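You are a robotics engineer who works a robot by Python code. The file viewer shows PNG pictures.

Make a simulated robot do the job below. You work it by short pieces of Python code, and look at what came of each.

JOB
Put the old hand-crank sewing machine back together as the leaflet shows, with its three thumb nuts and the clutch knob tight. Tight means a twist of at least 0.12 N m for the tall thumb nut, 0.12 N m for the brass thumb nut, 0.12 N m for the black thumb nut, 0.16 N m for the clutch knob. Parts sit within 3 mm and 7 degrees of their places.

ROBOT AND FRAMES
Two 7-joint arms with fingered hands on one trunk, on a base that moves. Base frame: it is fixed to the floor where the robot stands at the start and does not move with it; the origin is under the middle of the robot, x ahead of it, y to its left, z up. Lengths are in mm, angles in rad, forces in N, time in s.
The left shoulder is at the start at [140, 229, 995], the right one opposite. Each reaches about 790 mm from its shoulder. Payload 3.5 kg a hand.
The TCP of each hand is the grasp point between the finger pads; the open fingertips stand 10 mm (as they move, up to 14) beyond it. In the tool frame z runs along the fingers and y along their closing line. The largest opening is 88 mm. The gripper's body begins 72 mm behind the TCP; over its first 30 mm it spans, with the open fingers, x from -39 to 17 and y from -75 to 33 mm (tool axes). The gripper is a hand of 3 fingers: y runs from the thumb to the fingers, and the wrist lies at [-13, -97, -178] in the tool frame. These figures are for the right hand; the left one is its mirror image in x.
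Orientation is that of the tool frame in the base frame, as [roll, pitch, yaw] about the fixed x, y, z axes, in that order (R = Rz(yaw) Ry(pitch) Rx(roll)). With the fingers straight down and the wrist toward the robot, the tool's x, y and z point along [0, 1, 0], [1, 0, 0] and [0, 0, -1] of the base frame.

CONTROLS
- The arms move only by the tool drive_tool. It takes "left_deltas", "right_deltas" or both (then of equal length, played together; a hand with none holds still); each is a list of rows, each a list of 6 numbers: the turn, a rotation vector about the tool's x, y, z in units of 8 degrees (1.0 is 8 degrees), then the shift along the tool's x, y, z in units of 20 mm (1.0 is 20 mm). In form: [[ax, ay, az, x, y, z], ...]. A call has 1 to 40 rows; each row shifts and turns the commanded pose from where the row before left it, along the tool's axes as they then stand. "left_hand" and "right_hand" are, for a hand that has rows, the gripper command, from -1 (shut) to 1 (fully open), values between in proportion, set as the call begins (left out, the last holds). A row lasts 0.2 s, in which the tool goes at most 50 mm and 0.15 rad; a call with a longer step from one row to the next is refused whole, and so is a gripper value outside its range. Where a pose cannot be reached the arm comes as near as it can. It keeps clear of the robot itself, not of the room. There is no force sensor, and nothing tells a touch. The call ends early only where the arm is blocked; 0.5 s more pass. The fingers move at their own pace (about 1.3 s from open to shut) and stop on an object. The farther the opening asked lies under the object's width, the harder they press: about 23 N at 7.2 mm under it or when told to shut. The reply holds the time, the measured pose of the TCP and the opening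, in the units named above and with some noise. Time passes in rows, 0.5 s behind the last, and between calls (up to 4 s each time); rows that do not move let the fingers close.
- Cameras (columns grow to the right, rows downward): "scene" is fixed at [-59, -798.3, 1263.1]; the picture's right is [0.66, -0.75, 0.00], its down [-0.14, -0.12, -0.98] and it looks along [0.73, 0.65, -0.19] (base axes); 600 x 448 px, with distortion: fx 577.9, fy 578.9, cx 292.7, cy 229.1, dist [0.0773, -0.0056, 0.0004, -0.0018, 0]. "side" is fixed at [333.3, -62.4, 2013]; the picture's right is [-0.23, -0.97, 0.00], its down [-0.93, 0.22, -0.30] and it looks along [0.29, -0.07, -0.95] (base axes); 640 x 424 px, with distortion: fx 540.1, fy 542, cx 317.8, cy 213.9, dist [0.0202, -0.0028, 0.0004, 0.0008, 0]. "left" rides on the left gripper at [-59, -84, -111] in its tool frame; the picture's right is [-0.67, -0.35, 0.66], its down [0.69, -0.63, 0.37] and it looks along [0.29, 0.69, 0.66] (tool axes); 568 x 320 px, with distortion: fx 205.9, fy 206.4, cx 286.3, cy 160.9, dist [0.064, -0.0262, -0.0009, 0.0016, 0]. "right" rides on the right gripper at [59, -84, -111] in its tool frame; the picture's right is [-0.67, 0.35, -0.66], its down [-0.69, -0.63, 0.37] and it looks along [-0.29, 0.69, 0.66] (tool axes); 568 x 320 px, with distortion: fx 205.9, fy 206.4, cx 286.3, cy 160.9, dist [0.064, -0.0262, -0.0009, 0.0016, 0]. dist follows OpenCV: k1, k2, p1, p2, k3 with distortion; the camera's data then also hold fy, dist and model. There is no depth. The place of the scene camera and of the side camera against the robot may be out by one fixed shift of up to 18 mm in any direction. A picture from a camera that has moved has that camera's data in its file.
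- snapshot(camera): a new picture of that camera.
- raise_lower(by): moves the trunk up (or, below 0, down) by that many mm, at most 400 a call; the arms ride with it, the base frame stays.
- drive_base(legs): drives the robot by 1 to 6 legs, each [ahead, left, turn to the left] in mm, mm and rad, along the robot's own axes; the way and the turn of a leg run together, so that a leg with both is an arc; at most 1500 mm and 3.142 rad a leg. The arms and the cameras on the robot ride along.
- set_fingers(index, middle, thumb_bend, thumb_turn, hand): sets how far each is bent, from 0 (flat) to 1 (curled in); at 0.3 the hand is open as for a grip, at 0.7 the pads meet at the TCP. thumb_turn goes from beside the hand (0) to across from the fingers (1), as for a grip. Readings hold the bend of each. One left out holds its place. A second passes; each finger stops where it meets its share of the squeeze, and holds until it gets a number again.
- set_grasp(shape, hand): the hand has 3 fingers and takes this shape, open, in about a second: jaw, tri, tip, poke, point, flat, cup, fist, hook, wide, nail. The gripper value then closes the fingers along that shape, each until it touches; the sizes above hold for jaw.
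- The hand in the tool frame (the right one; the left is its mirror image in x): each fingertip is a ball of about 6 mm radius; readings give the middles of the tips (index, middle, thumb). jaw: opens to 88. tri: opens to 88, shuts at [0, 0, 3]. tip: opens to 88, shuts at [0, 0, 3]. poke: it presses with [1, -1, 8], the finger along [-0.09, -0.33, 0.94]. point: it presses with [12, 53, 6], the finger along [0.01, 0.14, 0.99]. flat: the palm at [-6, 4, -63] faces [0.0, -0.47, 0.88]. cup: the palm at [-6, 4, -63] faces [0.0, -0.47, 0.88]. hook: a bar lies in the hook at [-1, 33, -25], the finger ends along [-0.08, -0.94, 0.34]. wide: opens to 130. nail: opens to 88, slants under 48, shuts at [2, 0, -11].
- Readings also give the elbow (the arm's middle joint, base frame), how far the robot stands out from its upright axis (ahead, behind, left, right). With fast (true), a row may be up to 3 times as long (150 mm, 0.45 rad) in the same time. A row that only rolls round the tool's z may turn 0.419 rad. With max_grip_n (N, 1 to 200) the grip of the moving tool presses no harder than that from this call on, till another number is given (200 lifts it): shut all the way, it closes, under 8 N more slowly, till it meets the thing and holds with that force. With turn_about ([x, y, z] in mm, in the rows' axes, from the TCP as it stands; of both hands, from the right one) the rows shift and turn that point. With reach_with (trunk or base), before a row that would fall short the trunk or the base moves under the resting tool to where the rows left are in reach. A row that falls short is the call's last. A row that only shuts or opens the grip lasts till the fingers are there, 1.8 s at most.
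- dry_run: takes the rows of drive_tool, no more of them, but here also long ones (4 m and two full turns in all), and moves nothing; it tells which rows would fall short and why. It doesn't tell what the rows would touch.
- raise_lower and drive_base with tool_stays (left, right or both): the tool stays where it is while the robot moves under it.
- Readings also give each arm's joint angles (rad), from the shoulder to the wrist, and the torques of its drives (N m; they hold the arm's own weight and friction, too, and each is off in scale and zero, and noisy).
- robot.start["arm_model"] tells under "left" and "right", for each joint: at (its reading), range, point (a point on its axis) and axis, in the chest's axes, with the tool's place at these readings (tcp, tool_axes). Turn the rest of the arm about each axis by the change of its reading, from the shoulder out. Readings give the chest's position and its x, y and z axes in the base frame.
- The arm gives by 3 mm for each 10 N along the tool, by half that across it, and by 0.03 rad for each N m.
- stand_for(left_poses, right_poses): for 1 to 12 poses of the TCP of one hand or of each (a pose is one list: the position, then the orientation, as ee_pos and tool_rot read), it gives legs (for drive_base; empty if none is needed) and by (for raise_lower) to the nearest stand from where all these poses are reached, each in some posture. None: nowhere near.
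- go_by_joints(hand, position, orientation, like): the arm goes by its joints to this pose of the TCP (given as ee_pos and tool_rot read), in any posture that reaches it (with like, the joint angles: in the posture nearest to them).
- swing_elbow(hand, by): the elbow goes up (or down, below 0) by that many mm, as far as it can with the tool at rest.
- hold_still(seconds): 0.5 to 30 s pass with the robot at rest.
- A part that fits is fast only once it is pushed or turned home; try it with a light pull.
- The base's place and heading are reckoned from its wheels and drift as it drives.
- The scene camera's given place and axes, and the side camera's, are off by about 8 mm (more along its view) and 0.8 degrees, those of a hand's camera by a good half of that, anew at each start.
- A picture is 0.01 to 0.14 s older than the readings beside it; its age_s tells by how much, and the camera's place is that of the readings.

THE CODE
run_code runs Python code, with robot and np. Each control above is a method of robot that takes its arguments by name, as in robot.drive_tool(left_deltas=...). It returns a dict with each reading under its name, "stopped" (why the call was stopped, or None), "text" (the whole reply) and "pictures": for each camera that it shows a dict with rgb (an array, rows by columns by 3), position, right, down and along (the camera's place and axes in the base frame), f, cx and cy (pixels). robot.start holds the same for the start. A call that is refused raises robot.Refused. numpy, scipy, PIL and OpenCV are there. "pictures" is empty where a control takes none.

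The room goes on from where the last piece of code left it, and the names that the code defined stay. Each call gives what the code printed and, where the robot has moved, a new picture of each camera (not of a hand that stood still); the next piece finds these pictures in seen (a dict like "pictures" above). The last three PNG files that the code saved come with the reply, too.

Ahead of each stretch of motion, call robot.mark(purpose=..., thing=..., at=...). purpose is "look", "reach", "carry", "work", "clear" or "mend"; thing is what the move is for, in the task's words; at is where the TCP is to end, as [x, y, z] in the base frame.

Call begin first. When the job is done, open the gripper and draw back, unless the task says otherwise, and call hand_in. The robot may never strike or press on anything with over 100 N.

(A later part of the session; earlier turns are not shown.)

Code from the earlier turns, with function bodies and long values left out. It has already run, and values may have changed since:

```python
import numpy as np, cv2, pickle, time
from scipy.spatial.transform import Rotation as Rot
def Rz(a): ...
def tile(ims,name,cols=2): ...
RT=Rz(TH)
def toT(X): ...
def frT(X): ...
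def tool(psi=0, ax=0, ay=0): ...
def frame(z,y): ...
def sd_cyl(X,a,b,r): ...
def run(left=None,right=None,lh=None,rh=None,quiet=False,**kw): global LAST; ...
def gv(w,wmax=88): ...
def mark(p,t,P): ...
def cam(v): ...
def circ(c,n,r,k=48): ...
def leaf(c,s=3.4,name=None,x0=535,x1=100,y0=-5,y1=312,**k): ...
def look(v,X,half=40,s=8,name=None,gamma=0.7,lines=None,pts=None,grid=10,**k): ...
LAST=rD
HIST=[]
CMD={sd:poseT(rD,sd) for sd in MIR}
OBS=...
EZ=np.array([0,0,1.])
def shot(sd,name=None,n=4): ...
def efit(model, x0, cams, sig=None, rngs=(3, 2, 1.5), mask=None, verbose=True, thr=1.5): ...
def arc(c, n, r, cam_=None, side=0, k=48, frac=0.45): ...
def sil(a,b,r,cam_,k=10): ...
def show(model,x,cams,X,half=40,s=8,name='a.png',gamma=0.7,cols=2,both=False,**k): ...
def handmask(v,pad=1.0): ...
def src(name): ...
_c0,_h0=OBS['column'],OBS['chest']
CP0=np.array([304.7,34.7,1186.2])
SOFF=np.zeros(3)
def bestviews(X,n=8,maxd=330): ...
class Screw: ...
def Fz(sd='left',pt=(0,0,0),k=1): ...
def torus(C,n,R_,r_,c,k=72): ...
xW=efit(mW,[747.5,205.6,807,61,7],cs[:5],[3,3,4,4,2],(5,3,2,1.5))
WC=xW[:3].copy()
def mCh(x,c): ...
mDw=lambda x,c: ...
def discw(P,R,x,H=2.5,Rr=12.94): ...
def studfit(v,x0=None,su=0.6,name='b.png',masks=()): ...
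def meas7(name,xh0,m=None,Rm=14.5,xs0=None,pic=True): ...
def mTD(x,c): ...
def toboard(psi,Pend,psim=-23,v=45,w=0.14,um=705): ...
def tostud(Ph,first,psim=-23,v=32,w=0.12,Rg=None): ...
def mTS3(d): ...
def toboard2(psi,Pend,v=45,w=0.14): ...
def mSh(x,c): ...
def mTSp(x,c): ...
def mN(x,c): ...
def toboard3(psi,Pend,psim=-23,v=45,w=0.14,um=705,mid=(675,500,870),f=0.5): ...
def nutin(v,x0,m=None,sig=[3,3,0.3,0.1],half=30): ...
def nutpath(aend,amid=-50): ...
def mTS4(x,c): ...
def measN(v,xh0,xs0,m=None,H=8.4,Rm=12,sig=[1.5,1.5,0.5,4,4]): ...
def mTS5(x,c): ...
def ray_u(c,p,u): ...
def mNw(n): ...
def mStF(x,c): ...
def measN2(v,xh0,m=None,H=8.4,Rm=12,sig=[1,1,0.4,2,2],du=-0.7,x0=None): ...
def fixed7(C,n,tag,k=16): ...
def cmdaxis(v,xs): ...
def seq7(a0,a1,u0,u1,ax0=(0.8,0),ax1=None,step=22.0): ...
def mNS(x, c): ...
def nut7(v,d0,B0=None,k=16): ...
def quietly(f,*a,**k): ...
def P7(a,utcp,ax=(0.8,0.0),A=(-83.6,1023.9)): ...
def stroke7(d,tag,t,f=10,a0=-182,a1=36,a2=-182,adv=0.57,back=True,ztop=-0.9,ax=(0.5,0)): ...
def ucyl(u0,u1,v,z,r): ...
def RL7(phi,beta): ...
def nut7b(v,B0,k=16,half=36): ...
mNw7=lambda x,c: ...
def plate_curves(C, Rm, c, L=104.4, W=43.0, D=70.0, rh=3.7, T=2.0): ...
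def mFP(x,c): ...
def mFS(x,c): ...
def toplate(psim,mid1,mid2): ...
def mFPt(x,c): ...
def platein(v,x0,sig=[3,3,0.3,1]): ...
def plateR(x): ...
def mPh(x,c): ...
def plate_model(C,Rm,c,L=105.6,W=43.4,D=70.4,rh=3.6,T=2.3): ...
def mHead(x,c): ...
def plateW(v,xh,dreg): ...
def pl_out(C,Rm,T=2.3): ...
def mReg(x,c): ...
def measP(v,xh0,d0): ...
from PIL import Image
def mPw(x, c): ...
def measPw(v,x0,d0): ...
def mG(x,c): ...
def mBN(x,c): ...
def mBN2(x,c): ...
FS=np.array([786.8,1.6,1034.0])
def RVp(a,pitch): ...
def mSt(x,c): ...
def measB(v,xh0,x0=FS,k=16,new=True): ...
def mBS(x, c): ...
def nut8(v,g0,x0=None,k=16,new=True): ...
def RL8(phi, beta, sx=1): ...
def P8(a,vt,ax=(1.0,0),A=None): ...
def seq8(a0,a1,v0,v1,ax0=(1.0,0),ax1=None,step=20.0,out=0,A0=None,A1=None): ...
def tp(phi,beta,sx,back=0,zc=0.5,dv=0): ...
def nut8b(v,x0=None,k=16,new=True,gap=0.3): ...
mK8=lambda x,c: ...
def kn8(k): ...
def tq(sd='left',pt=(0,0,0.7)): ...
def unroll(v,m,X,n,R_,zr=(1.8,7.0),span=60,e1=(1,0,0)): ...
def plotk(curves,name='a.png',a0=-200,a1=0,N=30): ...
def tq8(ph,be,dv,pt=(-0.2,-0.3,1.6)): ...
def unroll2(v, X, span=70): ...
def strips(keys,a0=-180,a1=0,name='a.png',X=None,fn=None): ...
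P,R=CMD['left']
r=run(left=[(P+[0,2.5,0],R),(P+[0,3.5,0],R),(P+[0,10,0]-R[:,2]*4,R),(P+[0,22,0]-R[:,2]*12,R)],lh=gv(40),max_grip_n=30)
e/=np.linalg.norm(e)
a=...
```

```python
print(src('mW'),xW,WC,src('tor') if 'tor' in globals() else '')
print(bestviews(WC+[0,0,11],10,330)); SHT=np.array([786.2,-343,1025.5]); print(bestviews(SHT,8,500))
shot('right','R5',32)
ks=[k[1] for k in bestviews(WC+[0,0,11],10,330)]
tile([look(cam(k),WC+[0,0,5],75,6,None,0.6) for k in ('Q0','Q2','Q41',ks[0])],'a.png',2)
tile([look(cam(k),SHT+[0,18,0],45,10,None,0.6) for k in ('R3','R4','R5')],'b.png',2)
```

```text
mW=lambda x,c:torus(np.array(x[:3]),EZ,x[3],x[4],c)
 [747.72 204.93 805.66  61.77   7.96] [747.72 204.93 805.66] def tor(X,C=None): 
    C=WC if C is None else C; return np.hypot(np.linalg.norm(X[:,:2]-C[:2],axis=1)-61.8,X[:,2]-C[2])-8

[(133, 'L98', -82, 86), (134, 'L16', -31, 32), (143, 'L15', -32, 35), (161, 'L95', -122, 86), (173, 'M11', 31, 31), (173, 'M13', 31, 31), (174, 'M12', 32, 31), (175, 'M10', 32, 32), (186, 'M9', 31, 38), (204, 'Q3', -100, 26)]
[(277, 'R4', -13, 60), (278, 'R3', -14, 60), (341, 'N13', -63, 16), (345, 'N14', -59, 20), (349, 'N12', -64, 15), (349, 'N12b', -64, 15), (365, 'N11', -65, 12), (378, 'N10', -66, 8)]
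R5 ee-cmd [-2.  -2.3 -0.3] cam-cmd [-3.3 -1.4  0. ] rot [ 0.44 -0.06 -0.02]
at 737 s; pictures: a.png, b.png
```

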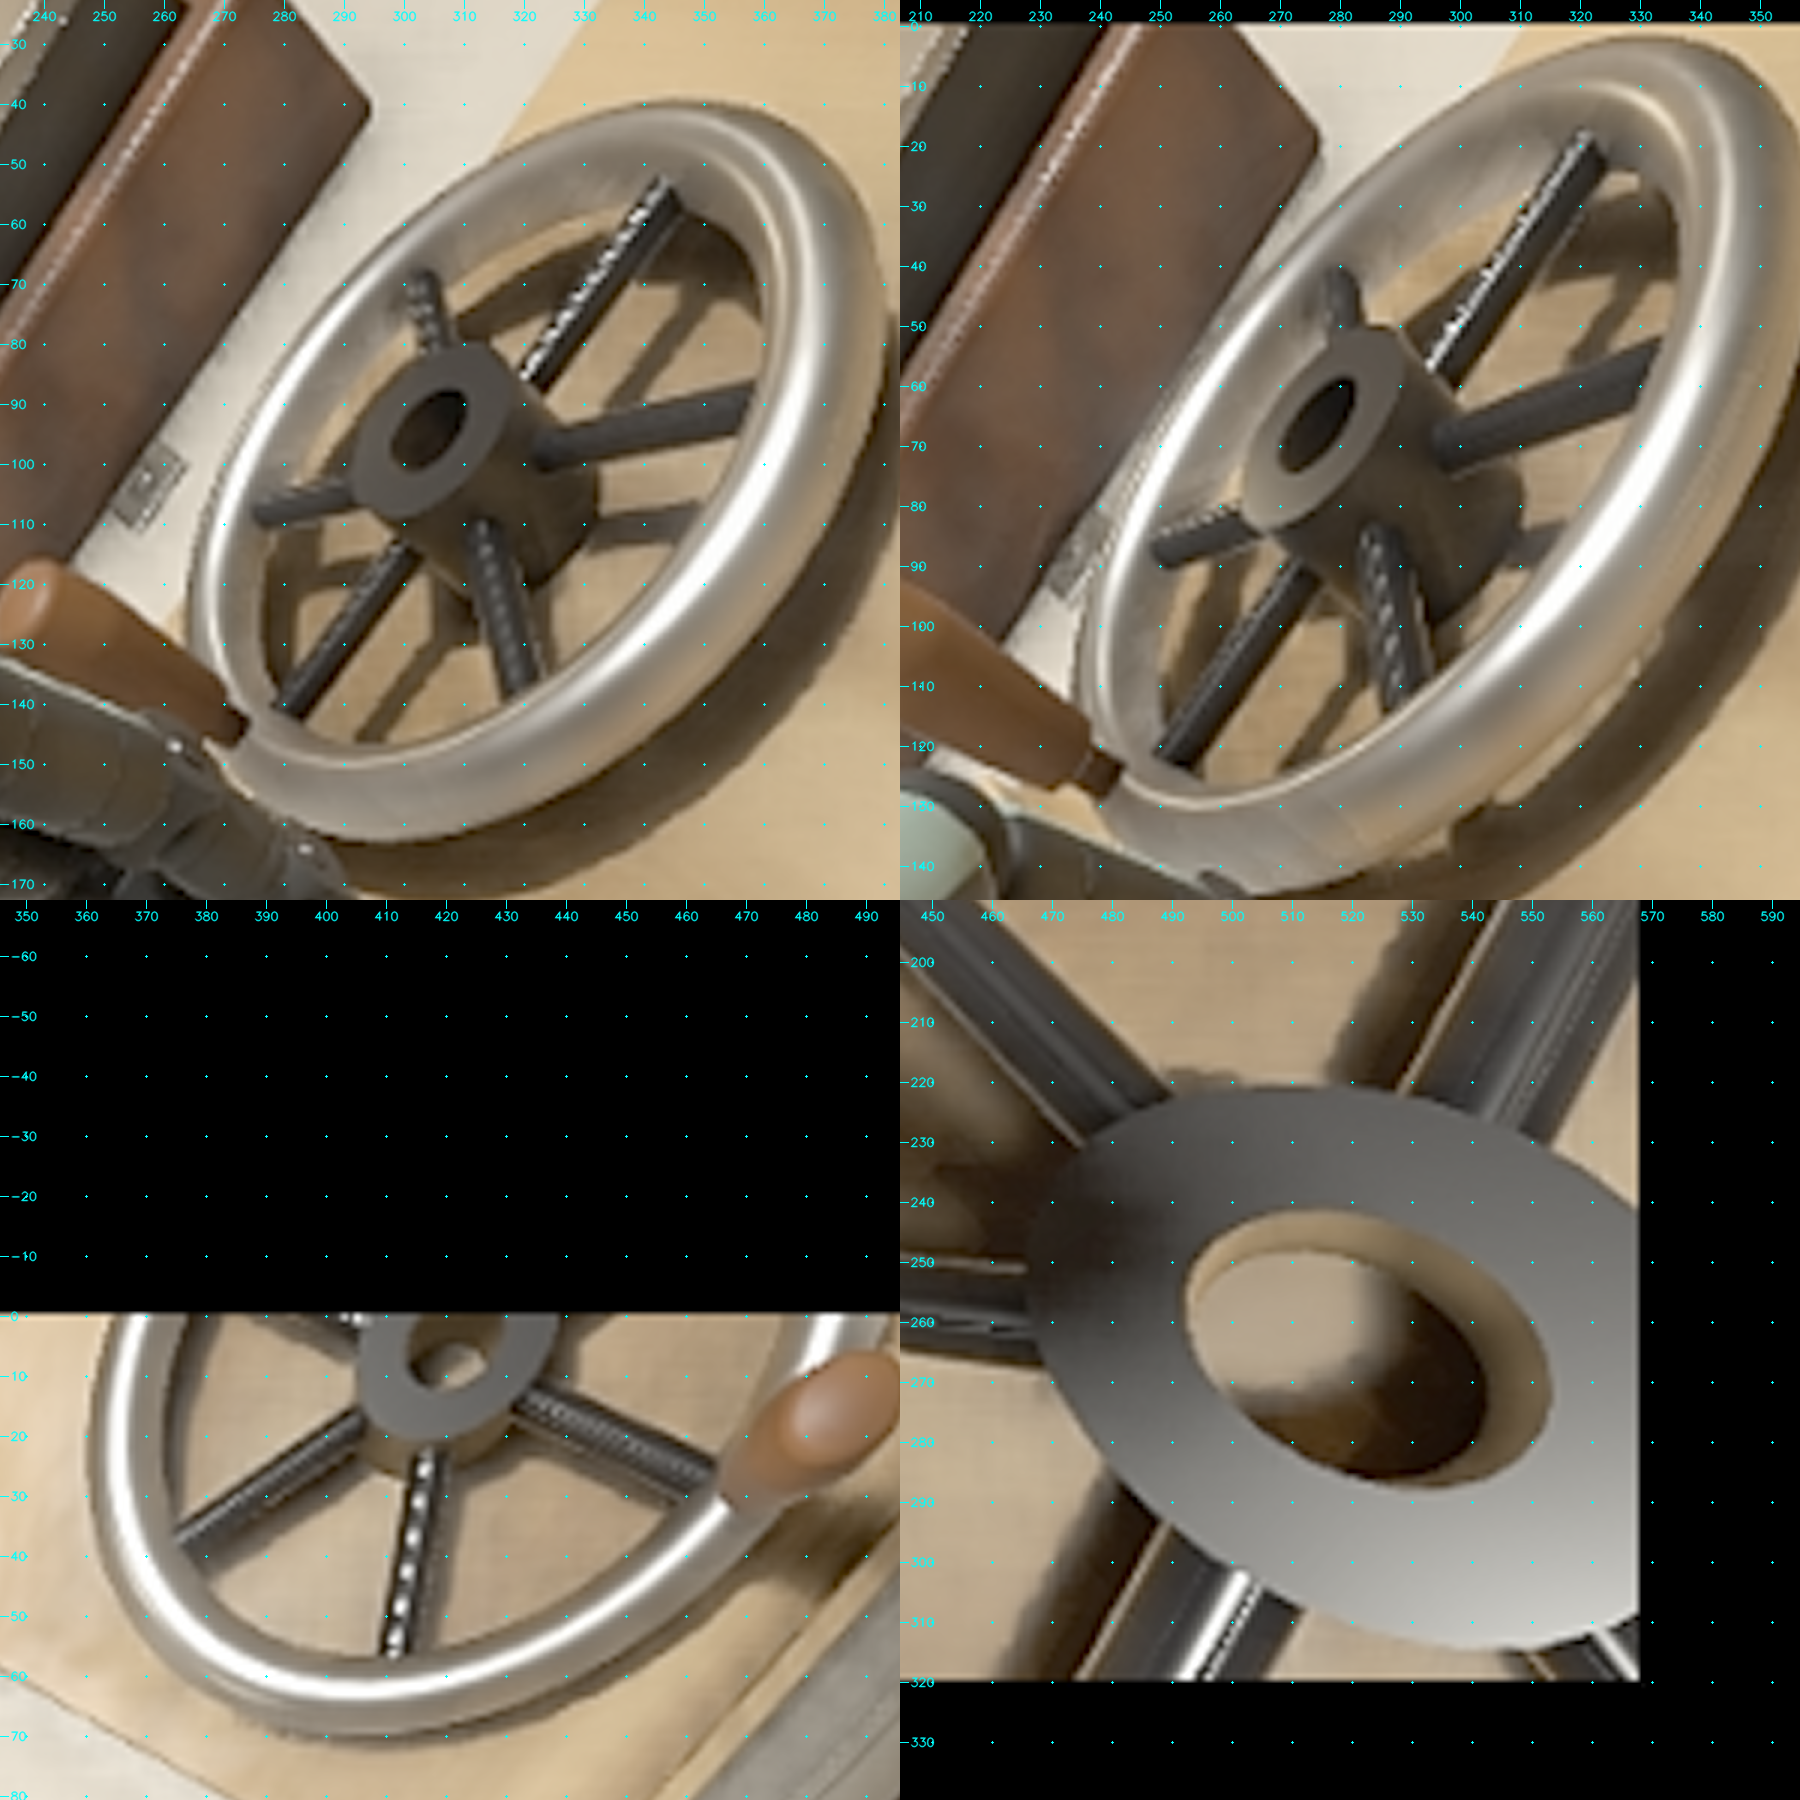

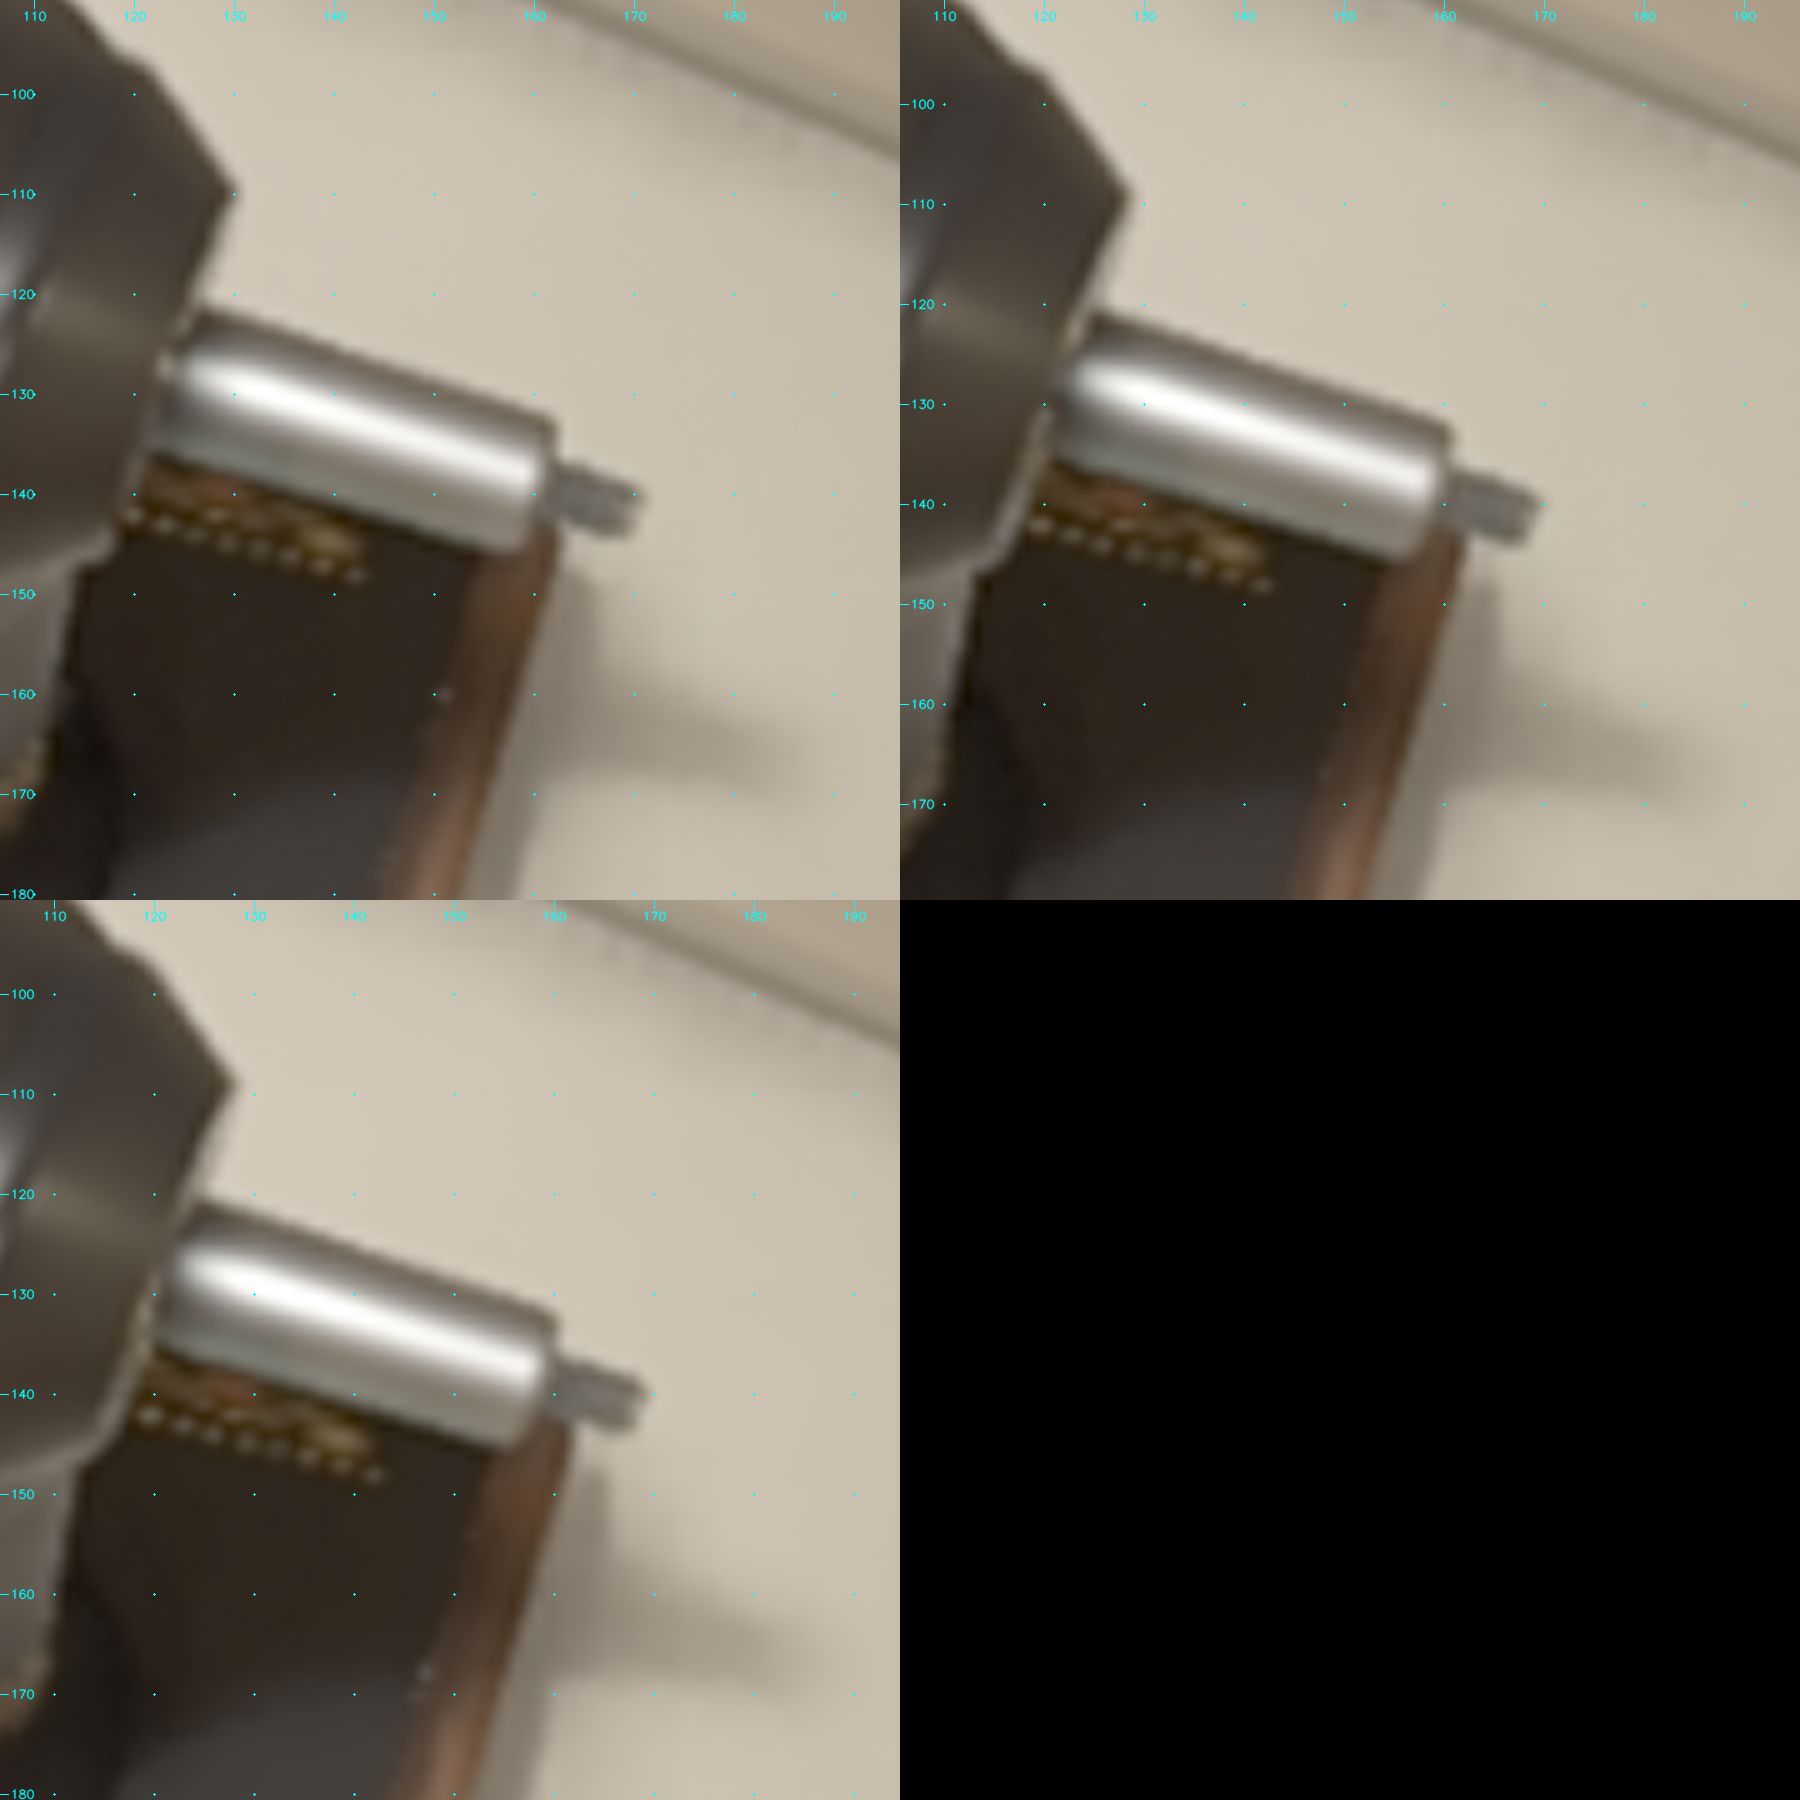

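```python
def mHub(x,c):
    T=np.array(x[:3]); o=[circ(T,EZ,x[3],48),circ(T,EZ,x[4],32)]
    for k in range(6):
        a=np.radians(x[5]+60*k); e=np.array([np.cos(a),np.sin(a),0]); C=np.array([x[0],x[1],x[6]]); o+=sil(C+e*24,C+e*48,x[7],c,8)
    return o+torus(np.array([x[0],x[1],x[6]]),EZ,x[8],x[9],c)
ks=('L98','L95','Q0','L16','M11'); cs=[cam(k) for k in ks]
for c,k in zip(cs,ks): c['mask']=handmask(k,1.0)
for k,c in zip(ks,cs):
    x=efit(mHub,[747.7,204.9,817,17,8.5,1.5,805.7,3,61.8,8],[c],[2,2,1.5,1,0.5,3,1,0.5,0.3,0.2],(4,2,1.5))
xH=efit(mHub,[747.7,204.9,817,17,8.5,1.5,805.7,3,61.8,8],cs,[2,2,1.5,1,0.5,3,1,0.5,0.3,0.2],(4,2,1.5))
show(mHub,xH,[cs[1],cs[2],cs[3],cs[4]],WC,110,4,'a.png',0.6)
def mSh(x,c):
    # x: u,z of the axis; v of shoulder face, shaft end, stub end; radii
    a=lambda v:np.array([x[0],v,x[1]]); n=np.array([0,-1.,0]); e=c['position']-a(x[3]); s=1 if e@n>0 else -1
    return sil(a(x[2]-3),a(x[3]+1),x[5],c,16)+sil(a(x[3]-2),a(x[4]+1),x[6],c,6)+[arc(a(x[4]),n,x[6],c,1 if s<0 else -1,frac=0.3)]
c=cam('R5'); xSh=efit(mSh,[786.8,1025.5,-297,-334,-343,8,3.5],[c],[0.5,3,1,1,2,0.5,0.5],(3,2,1.5)); show(mSh,xSh,[c],SHT+[0,18,0],40,12,'b.png',0.6)
```

```text
fit [747.8  204.63 817.38  17.04   8.39  -0.21 806.01   3.72  61.89   7.98] +- [0.05 0.09 1.09 0.15 0.09 0.18 0.57 0.09 0.24 0.07] n 164 med px 0.12
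fit [747.4  204.6  817.39  16.98   8.37   0.03 806.05   3.72  61.93   7.95] +- [0.09 0.09 1.29 0.16 0.09 0.2  0.67 0.12 0.22 0.08] n 150 med px 0.12
fit [747.89 205.15 817.49  16.95   8.16  -0.35 805.54   3.57  61.86   7.91] +- [0.16 0.66 0.49 0.19 0.2  0.31 0.52 0.15 0.23 0.08] n 302 med px 0.13
fit [747.28 204.93 817.94  16.87   8.25  -0.03 805.9    3.81  61.89   7.96] +- [0.41 0.26 0.31 0.12 0.11 0.18 0.36 0.09 0.26 0.06] n 228 med px 0.12
fit [747.11 204.9  817.54  17.05   8.26   0.7  805.64   3.28  61.86   7.97] +- [0.59 0.37 0.41 0.23 0.12 0.73 0.56 0.28 0.27 0.13] n 83 med px 0.12
fit [747.75 204.65 817.5   16.98   8.35  -0.13 805.39   3.83  62.09   7.99] +- [0.04 0.04 0.08 0.05 0.05 0.09 0.07 0.05 0.05 0.04] n 931 med px 0.25
fit [ 786.74 1024.44 -297.   -334.   -343.35    8.      3.49] +- [0.48 0.89 1.   1.   0.21 0.16 0.27] n 68 med px 0.12
at 737 s; pictures: a.png, b.png
```

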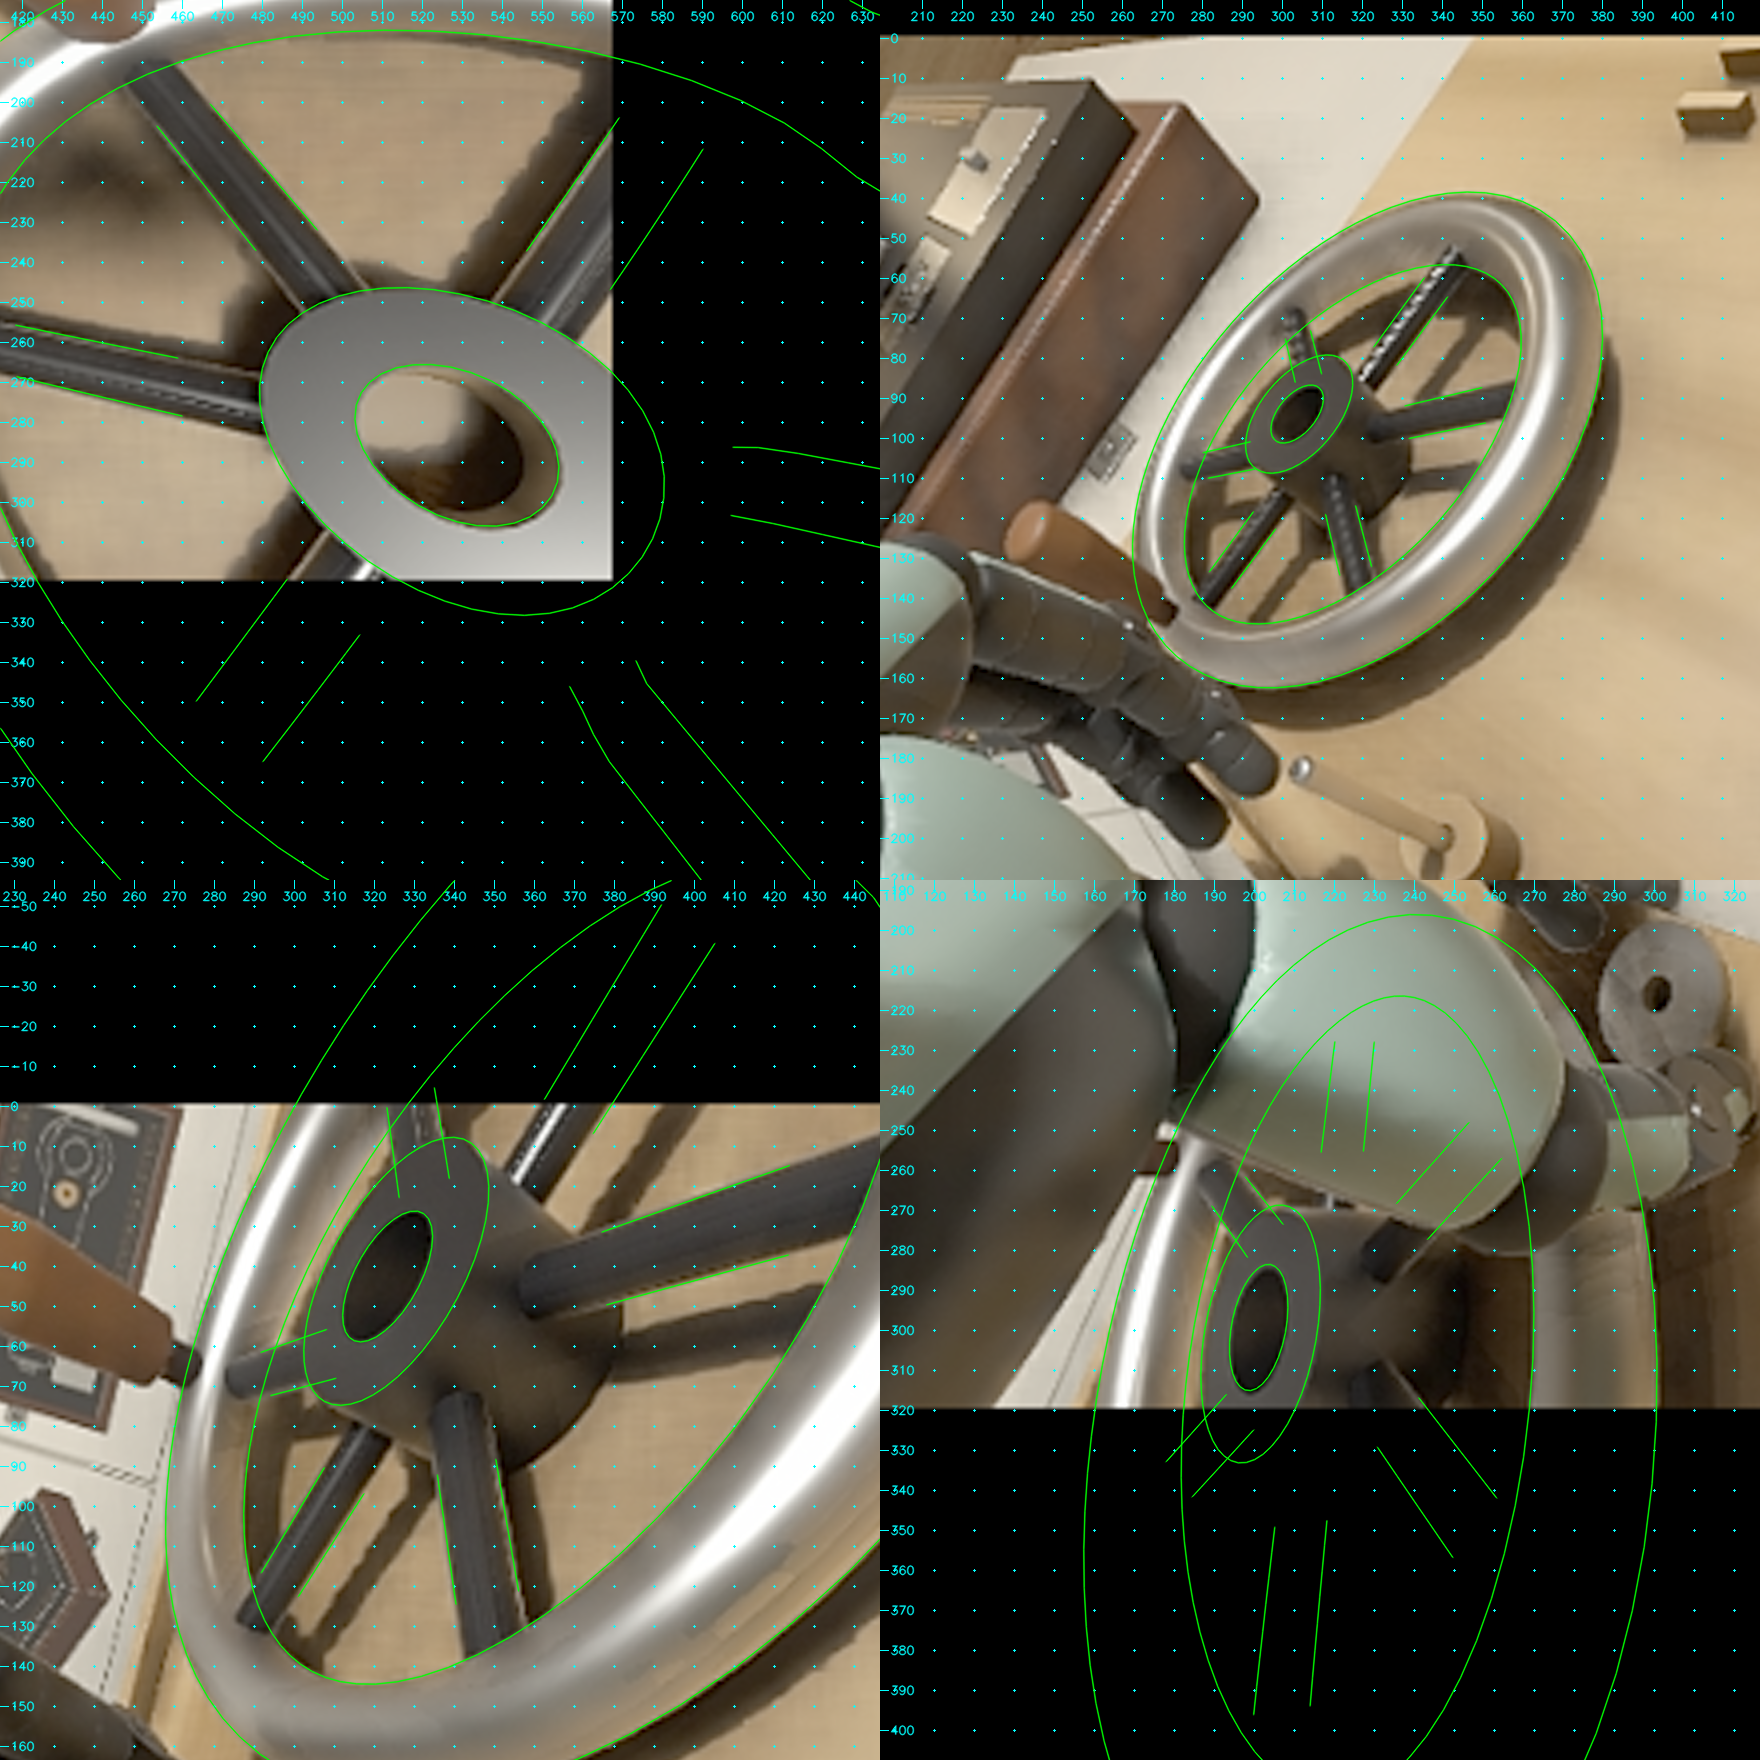

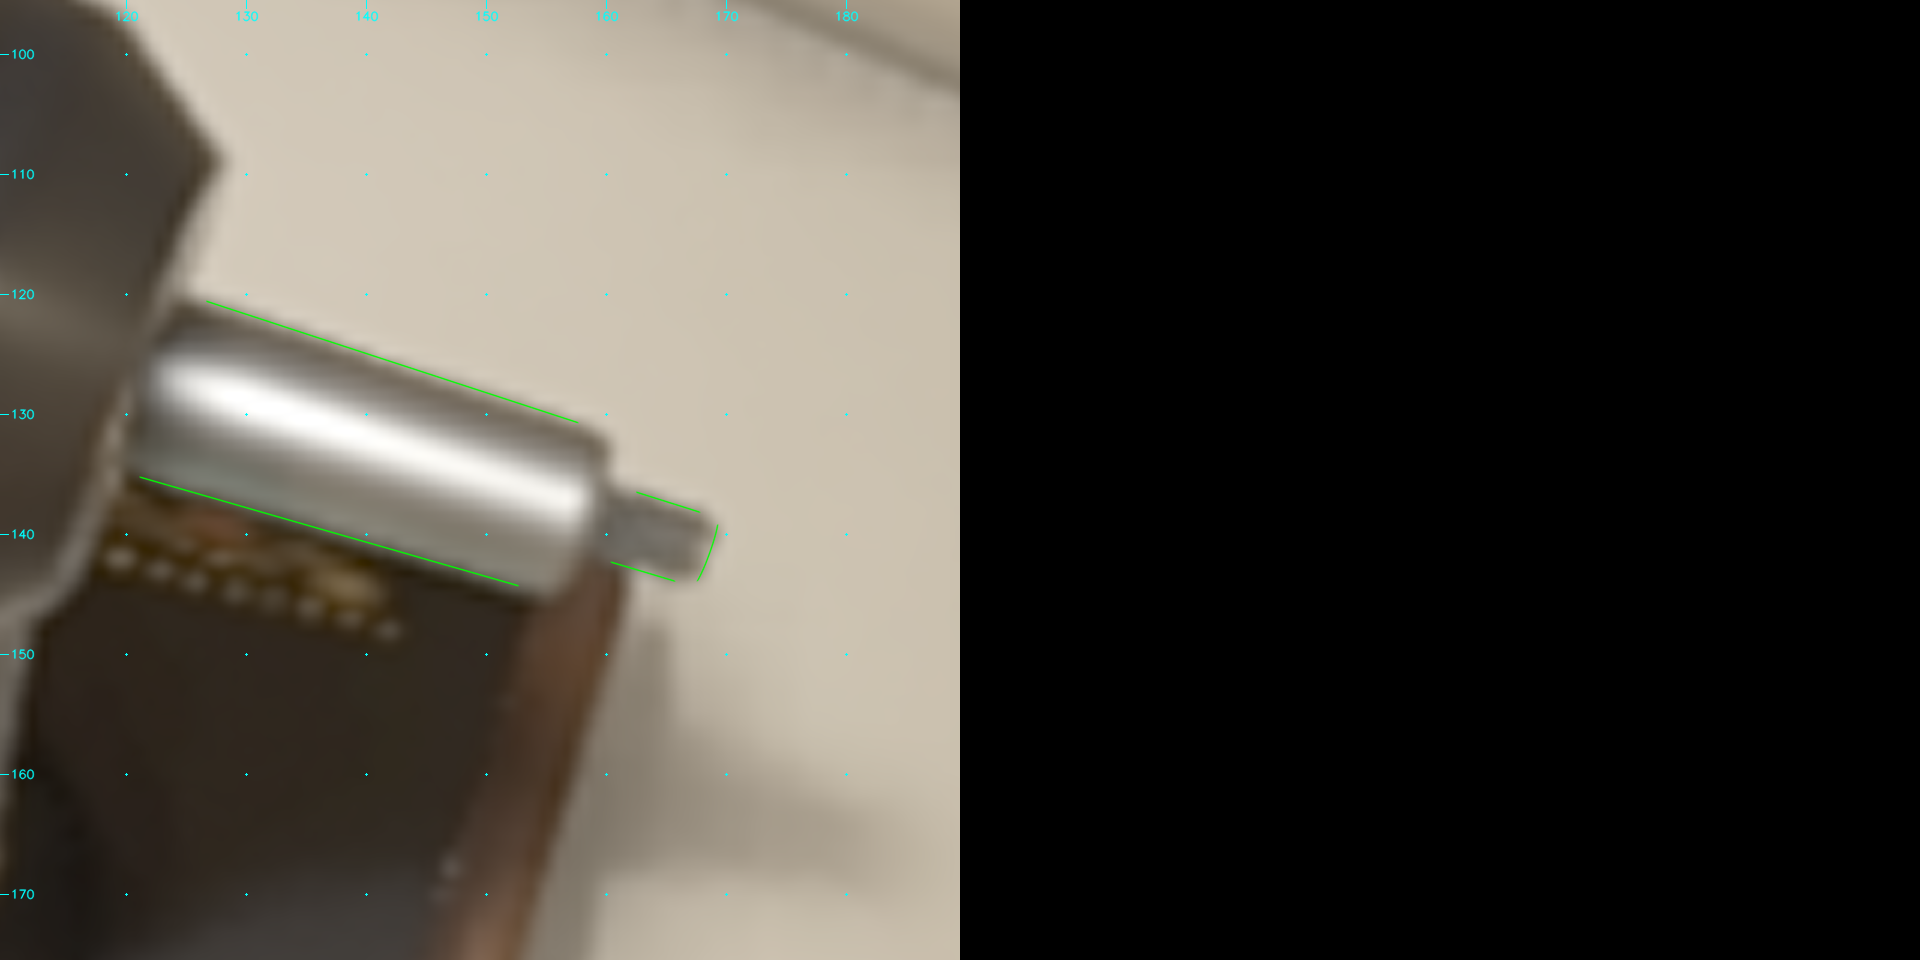

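```python
import inspect
prev=None
for i,h in enumerate(HIST):
    b=h.get('robot x, y, heading')
    if b is not None and (prev is None or np.abs(np.array(b)-prev).max()>0.5): print(i,h['clock'],b,toT(np.array([b[0],b[1],0])).round(1),h['stands out']); prev=np.array(b)
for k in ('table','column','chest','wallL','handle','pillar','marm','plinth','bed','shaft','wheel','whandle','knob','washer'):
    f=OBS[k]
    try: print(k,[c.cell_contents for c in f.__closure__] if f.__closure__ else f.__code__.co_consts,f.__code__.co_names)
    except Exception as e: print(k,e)
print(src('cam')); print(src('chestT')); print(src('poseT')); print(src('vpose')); print(CP0,SOFF)
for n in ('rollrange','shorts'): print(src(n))
```

```text
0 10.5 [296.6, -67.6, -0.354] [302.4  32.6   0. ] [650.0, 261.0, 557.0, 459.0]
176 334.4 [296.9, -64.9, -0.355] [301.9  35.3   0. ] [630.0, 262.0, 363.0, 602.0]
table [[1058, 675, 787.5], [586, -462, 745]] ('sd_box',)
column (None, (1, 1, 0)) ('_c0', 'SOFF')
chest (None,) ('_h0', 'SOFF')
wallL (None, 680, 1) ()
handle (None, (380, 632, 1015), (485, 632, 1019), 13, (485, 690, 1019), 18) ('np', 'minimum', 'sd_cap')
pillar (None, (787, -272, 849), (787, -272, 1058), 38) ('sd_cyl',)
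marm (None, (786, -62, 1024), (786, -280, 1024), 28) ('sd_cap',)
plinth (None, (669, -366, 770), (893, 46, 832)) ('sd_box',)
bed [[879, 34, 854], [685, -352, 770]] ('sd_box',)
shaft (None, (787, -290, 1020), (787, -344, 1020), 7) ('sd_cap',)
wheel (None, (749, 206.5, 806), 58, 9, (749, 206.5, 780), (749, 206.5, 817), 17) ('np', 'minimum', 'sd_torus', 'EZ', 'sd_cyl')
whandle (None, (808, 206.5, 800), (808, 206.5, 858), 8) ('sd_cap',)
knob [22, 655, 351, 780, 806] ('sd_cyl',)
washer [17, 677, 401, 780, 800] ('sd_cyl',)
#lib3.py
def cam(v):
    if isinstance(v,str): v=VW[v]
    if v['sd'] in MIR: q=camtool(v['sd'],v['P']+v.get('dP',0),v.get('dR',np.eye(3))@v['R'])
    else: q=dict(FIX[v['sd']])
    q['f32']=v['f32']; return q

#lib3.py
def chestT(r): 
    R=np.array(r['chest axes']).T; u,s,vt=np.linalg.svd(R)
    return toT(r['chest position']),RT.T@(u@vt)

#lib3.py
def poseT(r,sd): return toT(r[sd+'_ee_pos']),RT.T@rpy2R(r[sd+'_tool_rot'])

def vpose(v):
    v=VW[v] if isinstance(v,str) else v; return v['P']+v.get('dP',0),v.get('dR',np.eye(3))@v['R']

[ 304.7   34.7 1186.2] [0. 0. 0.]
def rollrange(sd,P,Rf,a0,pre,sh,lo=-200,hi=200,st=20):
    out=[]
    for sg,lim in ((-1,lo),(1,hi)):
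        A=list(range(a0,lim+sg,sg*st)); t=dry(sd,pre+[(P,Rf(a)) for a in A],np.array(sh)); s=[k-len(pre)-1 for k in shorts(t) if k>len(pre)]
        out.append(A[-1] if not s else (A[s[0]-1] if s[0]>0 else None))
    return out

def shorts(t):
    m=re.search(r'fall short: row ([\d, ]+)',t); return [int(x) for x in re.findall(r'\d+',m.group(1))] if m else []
at 737 s; pictures: none, as the robot has not moved
```

```python
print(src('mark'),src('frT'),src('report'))
def rpyB(R):
    Rb=RT@R; return Rot.from_matrix(Rb).as_euler('xyz')
def poseB(P,R): return [*frT(np.array(P,float)).round(1).tolist(),*rpyB(R).round(4).tolist()]
def RW(a): return frame([0,1,0],[0,0,-1])@Rz(a)     # fingers along +v; a=0 index down
print(RW(0).T.round(2),RW(90).T.round(2))
def sf(R_):
    d=robot.stand_for(right_poses=[poseB(*p) for p in R_]); return d['text'].replace('\n',' | ')[:260]
WP=np.array([747.7,204.7,817]); SP=np.array([786.7,-330,1024.5]); WA=np.array([675.6,400.1,797]); KN=np.array([655,351,800.])
for psi in (0,30,60,90,120):
    print('psi',psi,'wheel',sf([(WP,tool(psi))]))
    print('     washer',sf([(WA,tool(psi))]))
for a in range(-180,180,45): print('place',a,sf([(SP,RW(a)),(SP-[0,60,0],RW(a))]))
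```

```text
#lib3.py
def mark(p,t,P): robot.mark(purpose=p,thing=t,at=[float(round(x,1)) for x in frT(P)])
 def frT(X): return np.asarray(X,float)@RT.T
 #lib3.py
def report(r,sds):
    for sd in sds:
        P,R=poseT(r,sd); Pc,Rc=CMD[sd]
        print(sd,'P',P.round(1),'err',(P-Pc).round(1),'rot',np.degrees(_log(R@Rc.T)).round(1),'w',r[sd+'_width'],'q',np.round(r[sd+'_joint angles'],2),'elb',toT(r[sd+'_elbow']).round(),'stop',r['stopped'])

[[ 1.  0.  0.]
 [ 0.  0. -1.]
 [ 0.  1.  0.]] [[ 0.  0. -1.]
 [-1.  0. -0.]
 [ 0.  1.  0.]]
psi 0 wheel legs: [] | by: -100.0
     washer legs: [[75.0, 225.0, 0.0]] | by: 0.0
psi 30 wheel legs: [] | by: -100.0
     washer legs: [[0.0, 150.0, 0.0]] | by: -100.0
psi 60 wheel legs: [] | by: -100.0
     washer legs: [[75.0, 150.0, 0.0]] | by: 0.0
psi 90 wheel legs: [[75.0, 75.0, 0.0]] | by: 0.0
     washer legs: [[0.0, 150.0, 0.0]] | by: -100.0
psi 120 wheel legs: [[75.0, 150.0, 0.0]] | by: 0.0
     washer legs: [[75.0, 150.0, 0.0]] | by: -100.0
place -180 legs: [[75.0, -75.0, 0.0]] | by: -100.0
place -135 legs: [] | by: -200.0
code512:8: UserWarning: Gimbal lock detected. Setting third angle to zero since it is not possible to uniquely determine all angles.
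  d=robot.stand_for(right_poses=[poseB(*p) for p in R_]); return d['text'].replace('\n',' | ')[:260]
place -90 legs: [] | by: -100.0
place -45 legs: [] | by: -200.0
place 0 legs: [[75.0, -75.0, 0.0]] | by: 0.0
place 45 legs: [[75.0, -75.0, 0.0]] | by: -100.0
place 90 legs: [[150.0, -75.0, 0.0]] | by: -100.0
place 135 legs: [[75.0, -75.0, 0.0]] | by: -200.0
at 737 s; pictures: scene, side
```

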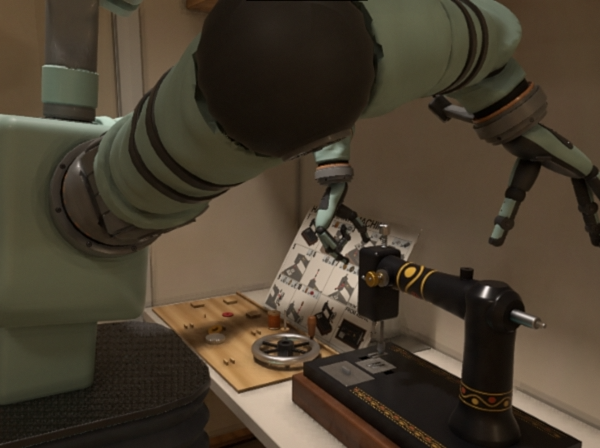

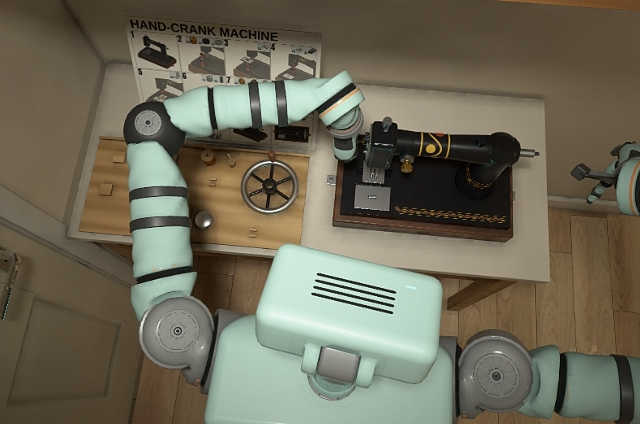

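```python
s=robot.start; print({k:s[k] for k in s if k.startswith('chest') or k.startswith('trunk') or k.startswith('stands') or k.startswith('robot')})
print({k:LAST[k] for k in LAST if k.startswith('chest') or k.startswith('trunk') or k.startswith('stands') or k.startswith('robot')})
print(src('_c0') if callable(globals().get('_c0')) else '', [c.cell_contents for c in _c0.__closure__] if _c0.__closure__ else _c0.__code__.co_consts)
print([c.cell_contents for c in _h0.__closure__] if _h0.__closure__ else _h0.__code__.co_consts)
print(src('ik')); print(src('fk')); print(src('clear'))
for h in HIST[:400:25]: print(h['clock'],h['chest position'],np.round(h['chest axes'][0],3),h['trunk travel left (down, up)'])
Image.fromarray(seen['scene']['rgb']).resize((1500,1120),Image.LANCZOS).save('a.png')
```

```text
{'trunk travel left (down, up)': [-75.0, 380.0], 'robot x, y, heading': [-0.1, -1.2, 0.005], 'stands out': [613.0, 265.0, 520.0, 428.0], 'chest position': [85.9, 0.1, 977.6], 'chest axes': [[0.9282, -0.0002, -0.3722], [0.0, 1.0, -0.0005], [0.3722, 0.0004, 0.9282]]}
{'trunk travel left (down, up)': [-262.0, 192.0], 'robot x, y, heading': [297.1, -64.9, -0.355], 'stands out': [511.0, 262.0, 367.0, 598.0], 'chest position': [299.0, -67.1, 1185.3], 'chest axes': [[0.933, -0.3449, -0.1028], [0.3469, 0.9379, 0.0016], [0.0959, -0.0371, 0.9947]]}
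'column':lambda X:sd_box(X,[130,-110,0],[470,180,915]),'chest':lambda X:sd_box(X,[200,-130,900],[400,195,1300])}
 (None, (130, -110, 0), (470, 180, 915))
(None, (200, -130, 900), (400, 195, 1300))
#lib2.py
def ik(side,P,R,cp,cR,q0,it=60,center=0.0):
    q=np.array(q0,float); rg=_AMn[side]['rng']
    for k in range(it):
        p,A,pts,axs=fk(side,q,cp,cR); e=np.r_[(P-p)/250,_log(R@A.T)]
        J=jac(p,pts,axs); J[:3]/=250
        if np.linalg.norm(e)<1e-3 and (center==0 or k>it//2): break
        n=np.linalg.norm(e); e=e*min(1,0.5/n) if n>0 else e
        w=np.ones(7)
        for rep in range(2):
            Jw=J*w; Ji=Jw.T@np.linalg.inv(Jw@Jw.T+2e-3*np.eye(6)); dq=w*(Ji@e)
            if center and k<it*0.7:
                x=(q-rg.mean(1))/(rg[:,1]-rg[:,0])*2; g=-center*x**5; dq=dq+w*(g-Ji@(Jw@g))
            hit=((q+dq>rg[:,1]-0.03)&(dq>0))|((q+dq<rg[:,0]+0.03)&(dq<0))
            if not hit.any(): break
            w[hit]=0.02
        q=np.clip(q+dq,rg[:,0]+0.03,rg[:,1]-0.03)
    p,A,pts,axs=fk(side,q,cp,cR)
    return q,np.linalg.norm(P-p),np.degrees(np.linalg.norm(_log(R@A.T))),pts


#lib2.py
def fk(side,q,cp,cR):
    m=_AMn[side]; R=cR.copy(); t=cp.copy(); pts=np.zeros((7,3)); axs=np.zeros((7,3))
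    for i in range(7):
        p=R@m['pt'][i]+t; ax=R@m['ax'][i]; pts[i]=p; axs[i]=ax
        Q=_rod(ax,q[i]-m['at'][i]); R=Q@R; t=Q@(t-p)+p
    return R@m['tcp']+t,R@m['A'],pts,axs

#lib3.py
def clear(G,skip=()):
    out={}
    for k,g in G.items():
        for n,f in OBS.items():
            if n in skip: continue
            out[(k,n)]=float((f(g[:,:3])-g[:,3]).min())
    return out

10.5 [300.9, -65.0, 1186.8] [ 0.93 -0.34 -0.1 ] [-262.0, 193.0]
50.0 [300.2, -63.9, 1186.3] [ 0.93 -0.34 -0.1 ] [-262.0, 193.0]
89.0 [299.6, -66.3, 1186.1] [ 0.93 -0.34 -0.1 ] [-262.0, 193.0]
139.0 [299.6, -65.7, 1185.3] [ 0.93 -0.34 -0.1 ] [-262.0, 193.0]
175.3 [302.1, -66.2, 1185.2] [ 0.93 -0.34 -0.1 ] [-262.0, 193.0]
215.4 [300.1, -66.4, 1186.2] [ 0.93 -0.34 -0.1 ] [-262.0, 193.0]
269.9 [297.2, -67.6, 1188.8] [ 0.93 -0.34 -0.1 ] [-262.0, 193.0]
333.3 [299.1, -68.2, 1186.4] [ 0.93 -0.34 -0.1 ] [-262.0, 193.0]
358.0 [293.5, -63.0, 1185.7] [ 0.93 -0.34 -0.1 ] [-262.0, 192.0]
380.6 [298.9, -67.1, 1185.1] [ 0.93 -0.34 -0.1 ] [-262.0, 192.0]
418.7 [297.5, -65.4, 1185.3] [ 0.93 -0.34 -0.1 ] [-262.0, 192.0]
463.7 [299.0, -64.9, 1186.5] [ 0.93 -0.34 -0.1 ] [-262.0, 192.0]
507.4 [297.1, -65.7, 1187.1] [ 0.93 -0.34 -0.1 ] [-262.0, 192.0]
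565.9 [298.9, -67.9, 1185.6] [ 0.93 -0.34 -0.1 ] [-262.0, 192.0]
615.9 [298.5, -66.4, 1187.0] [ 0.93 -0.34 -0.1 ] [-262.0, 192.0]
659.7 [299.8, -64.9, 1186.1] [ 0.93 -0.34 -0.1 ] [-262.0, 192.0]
at 737 s; pictures: a.png
```

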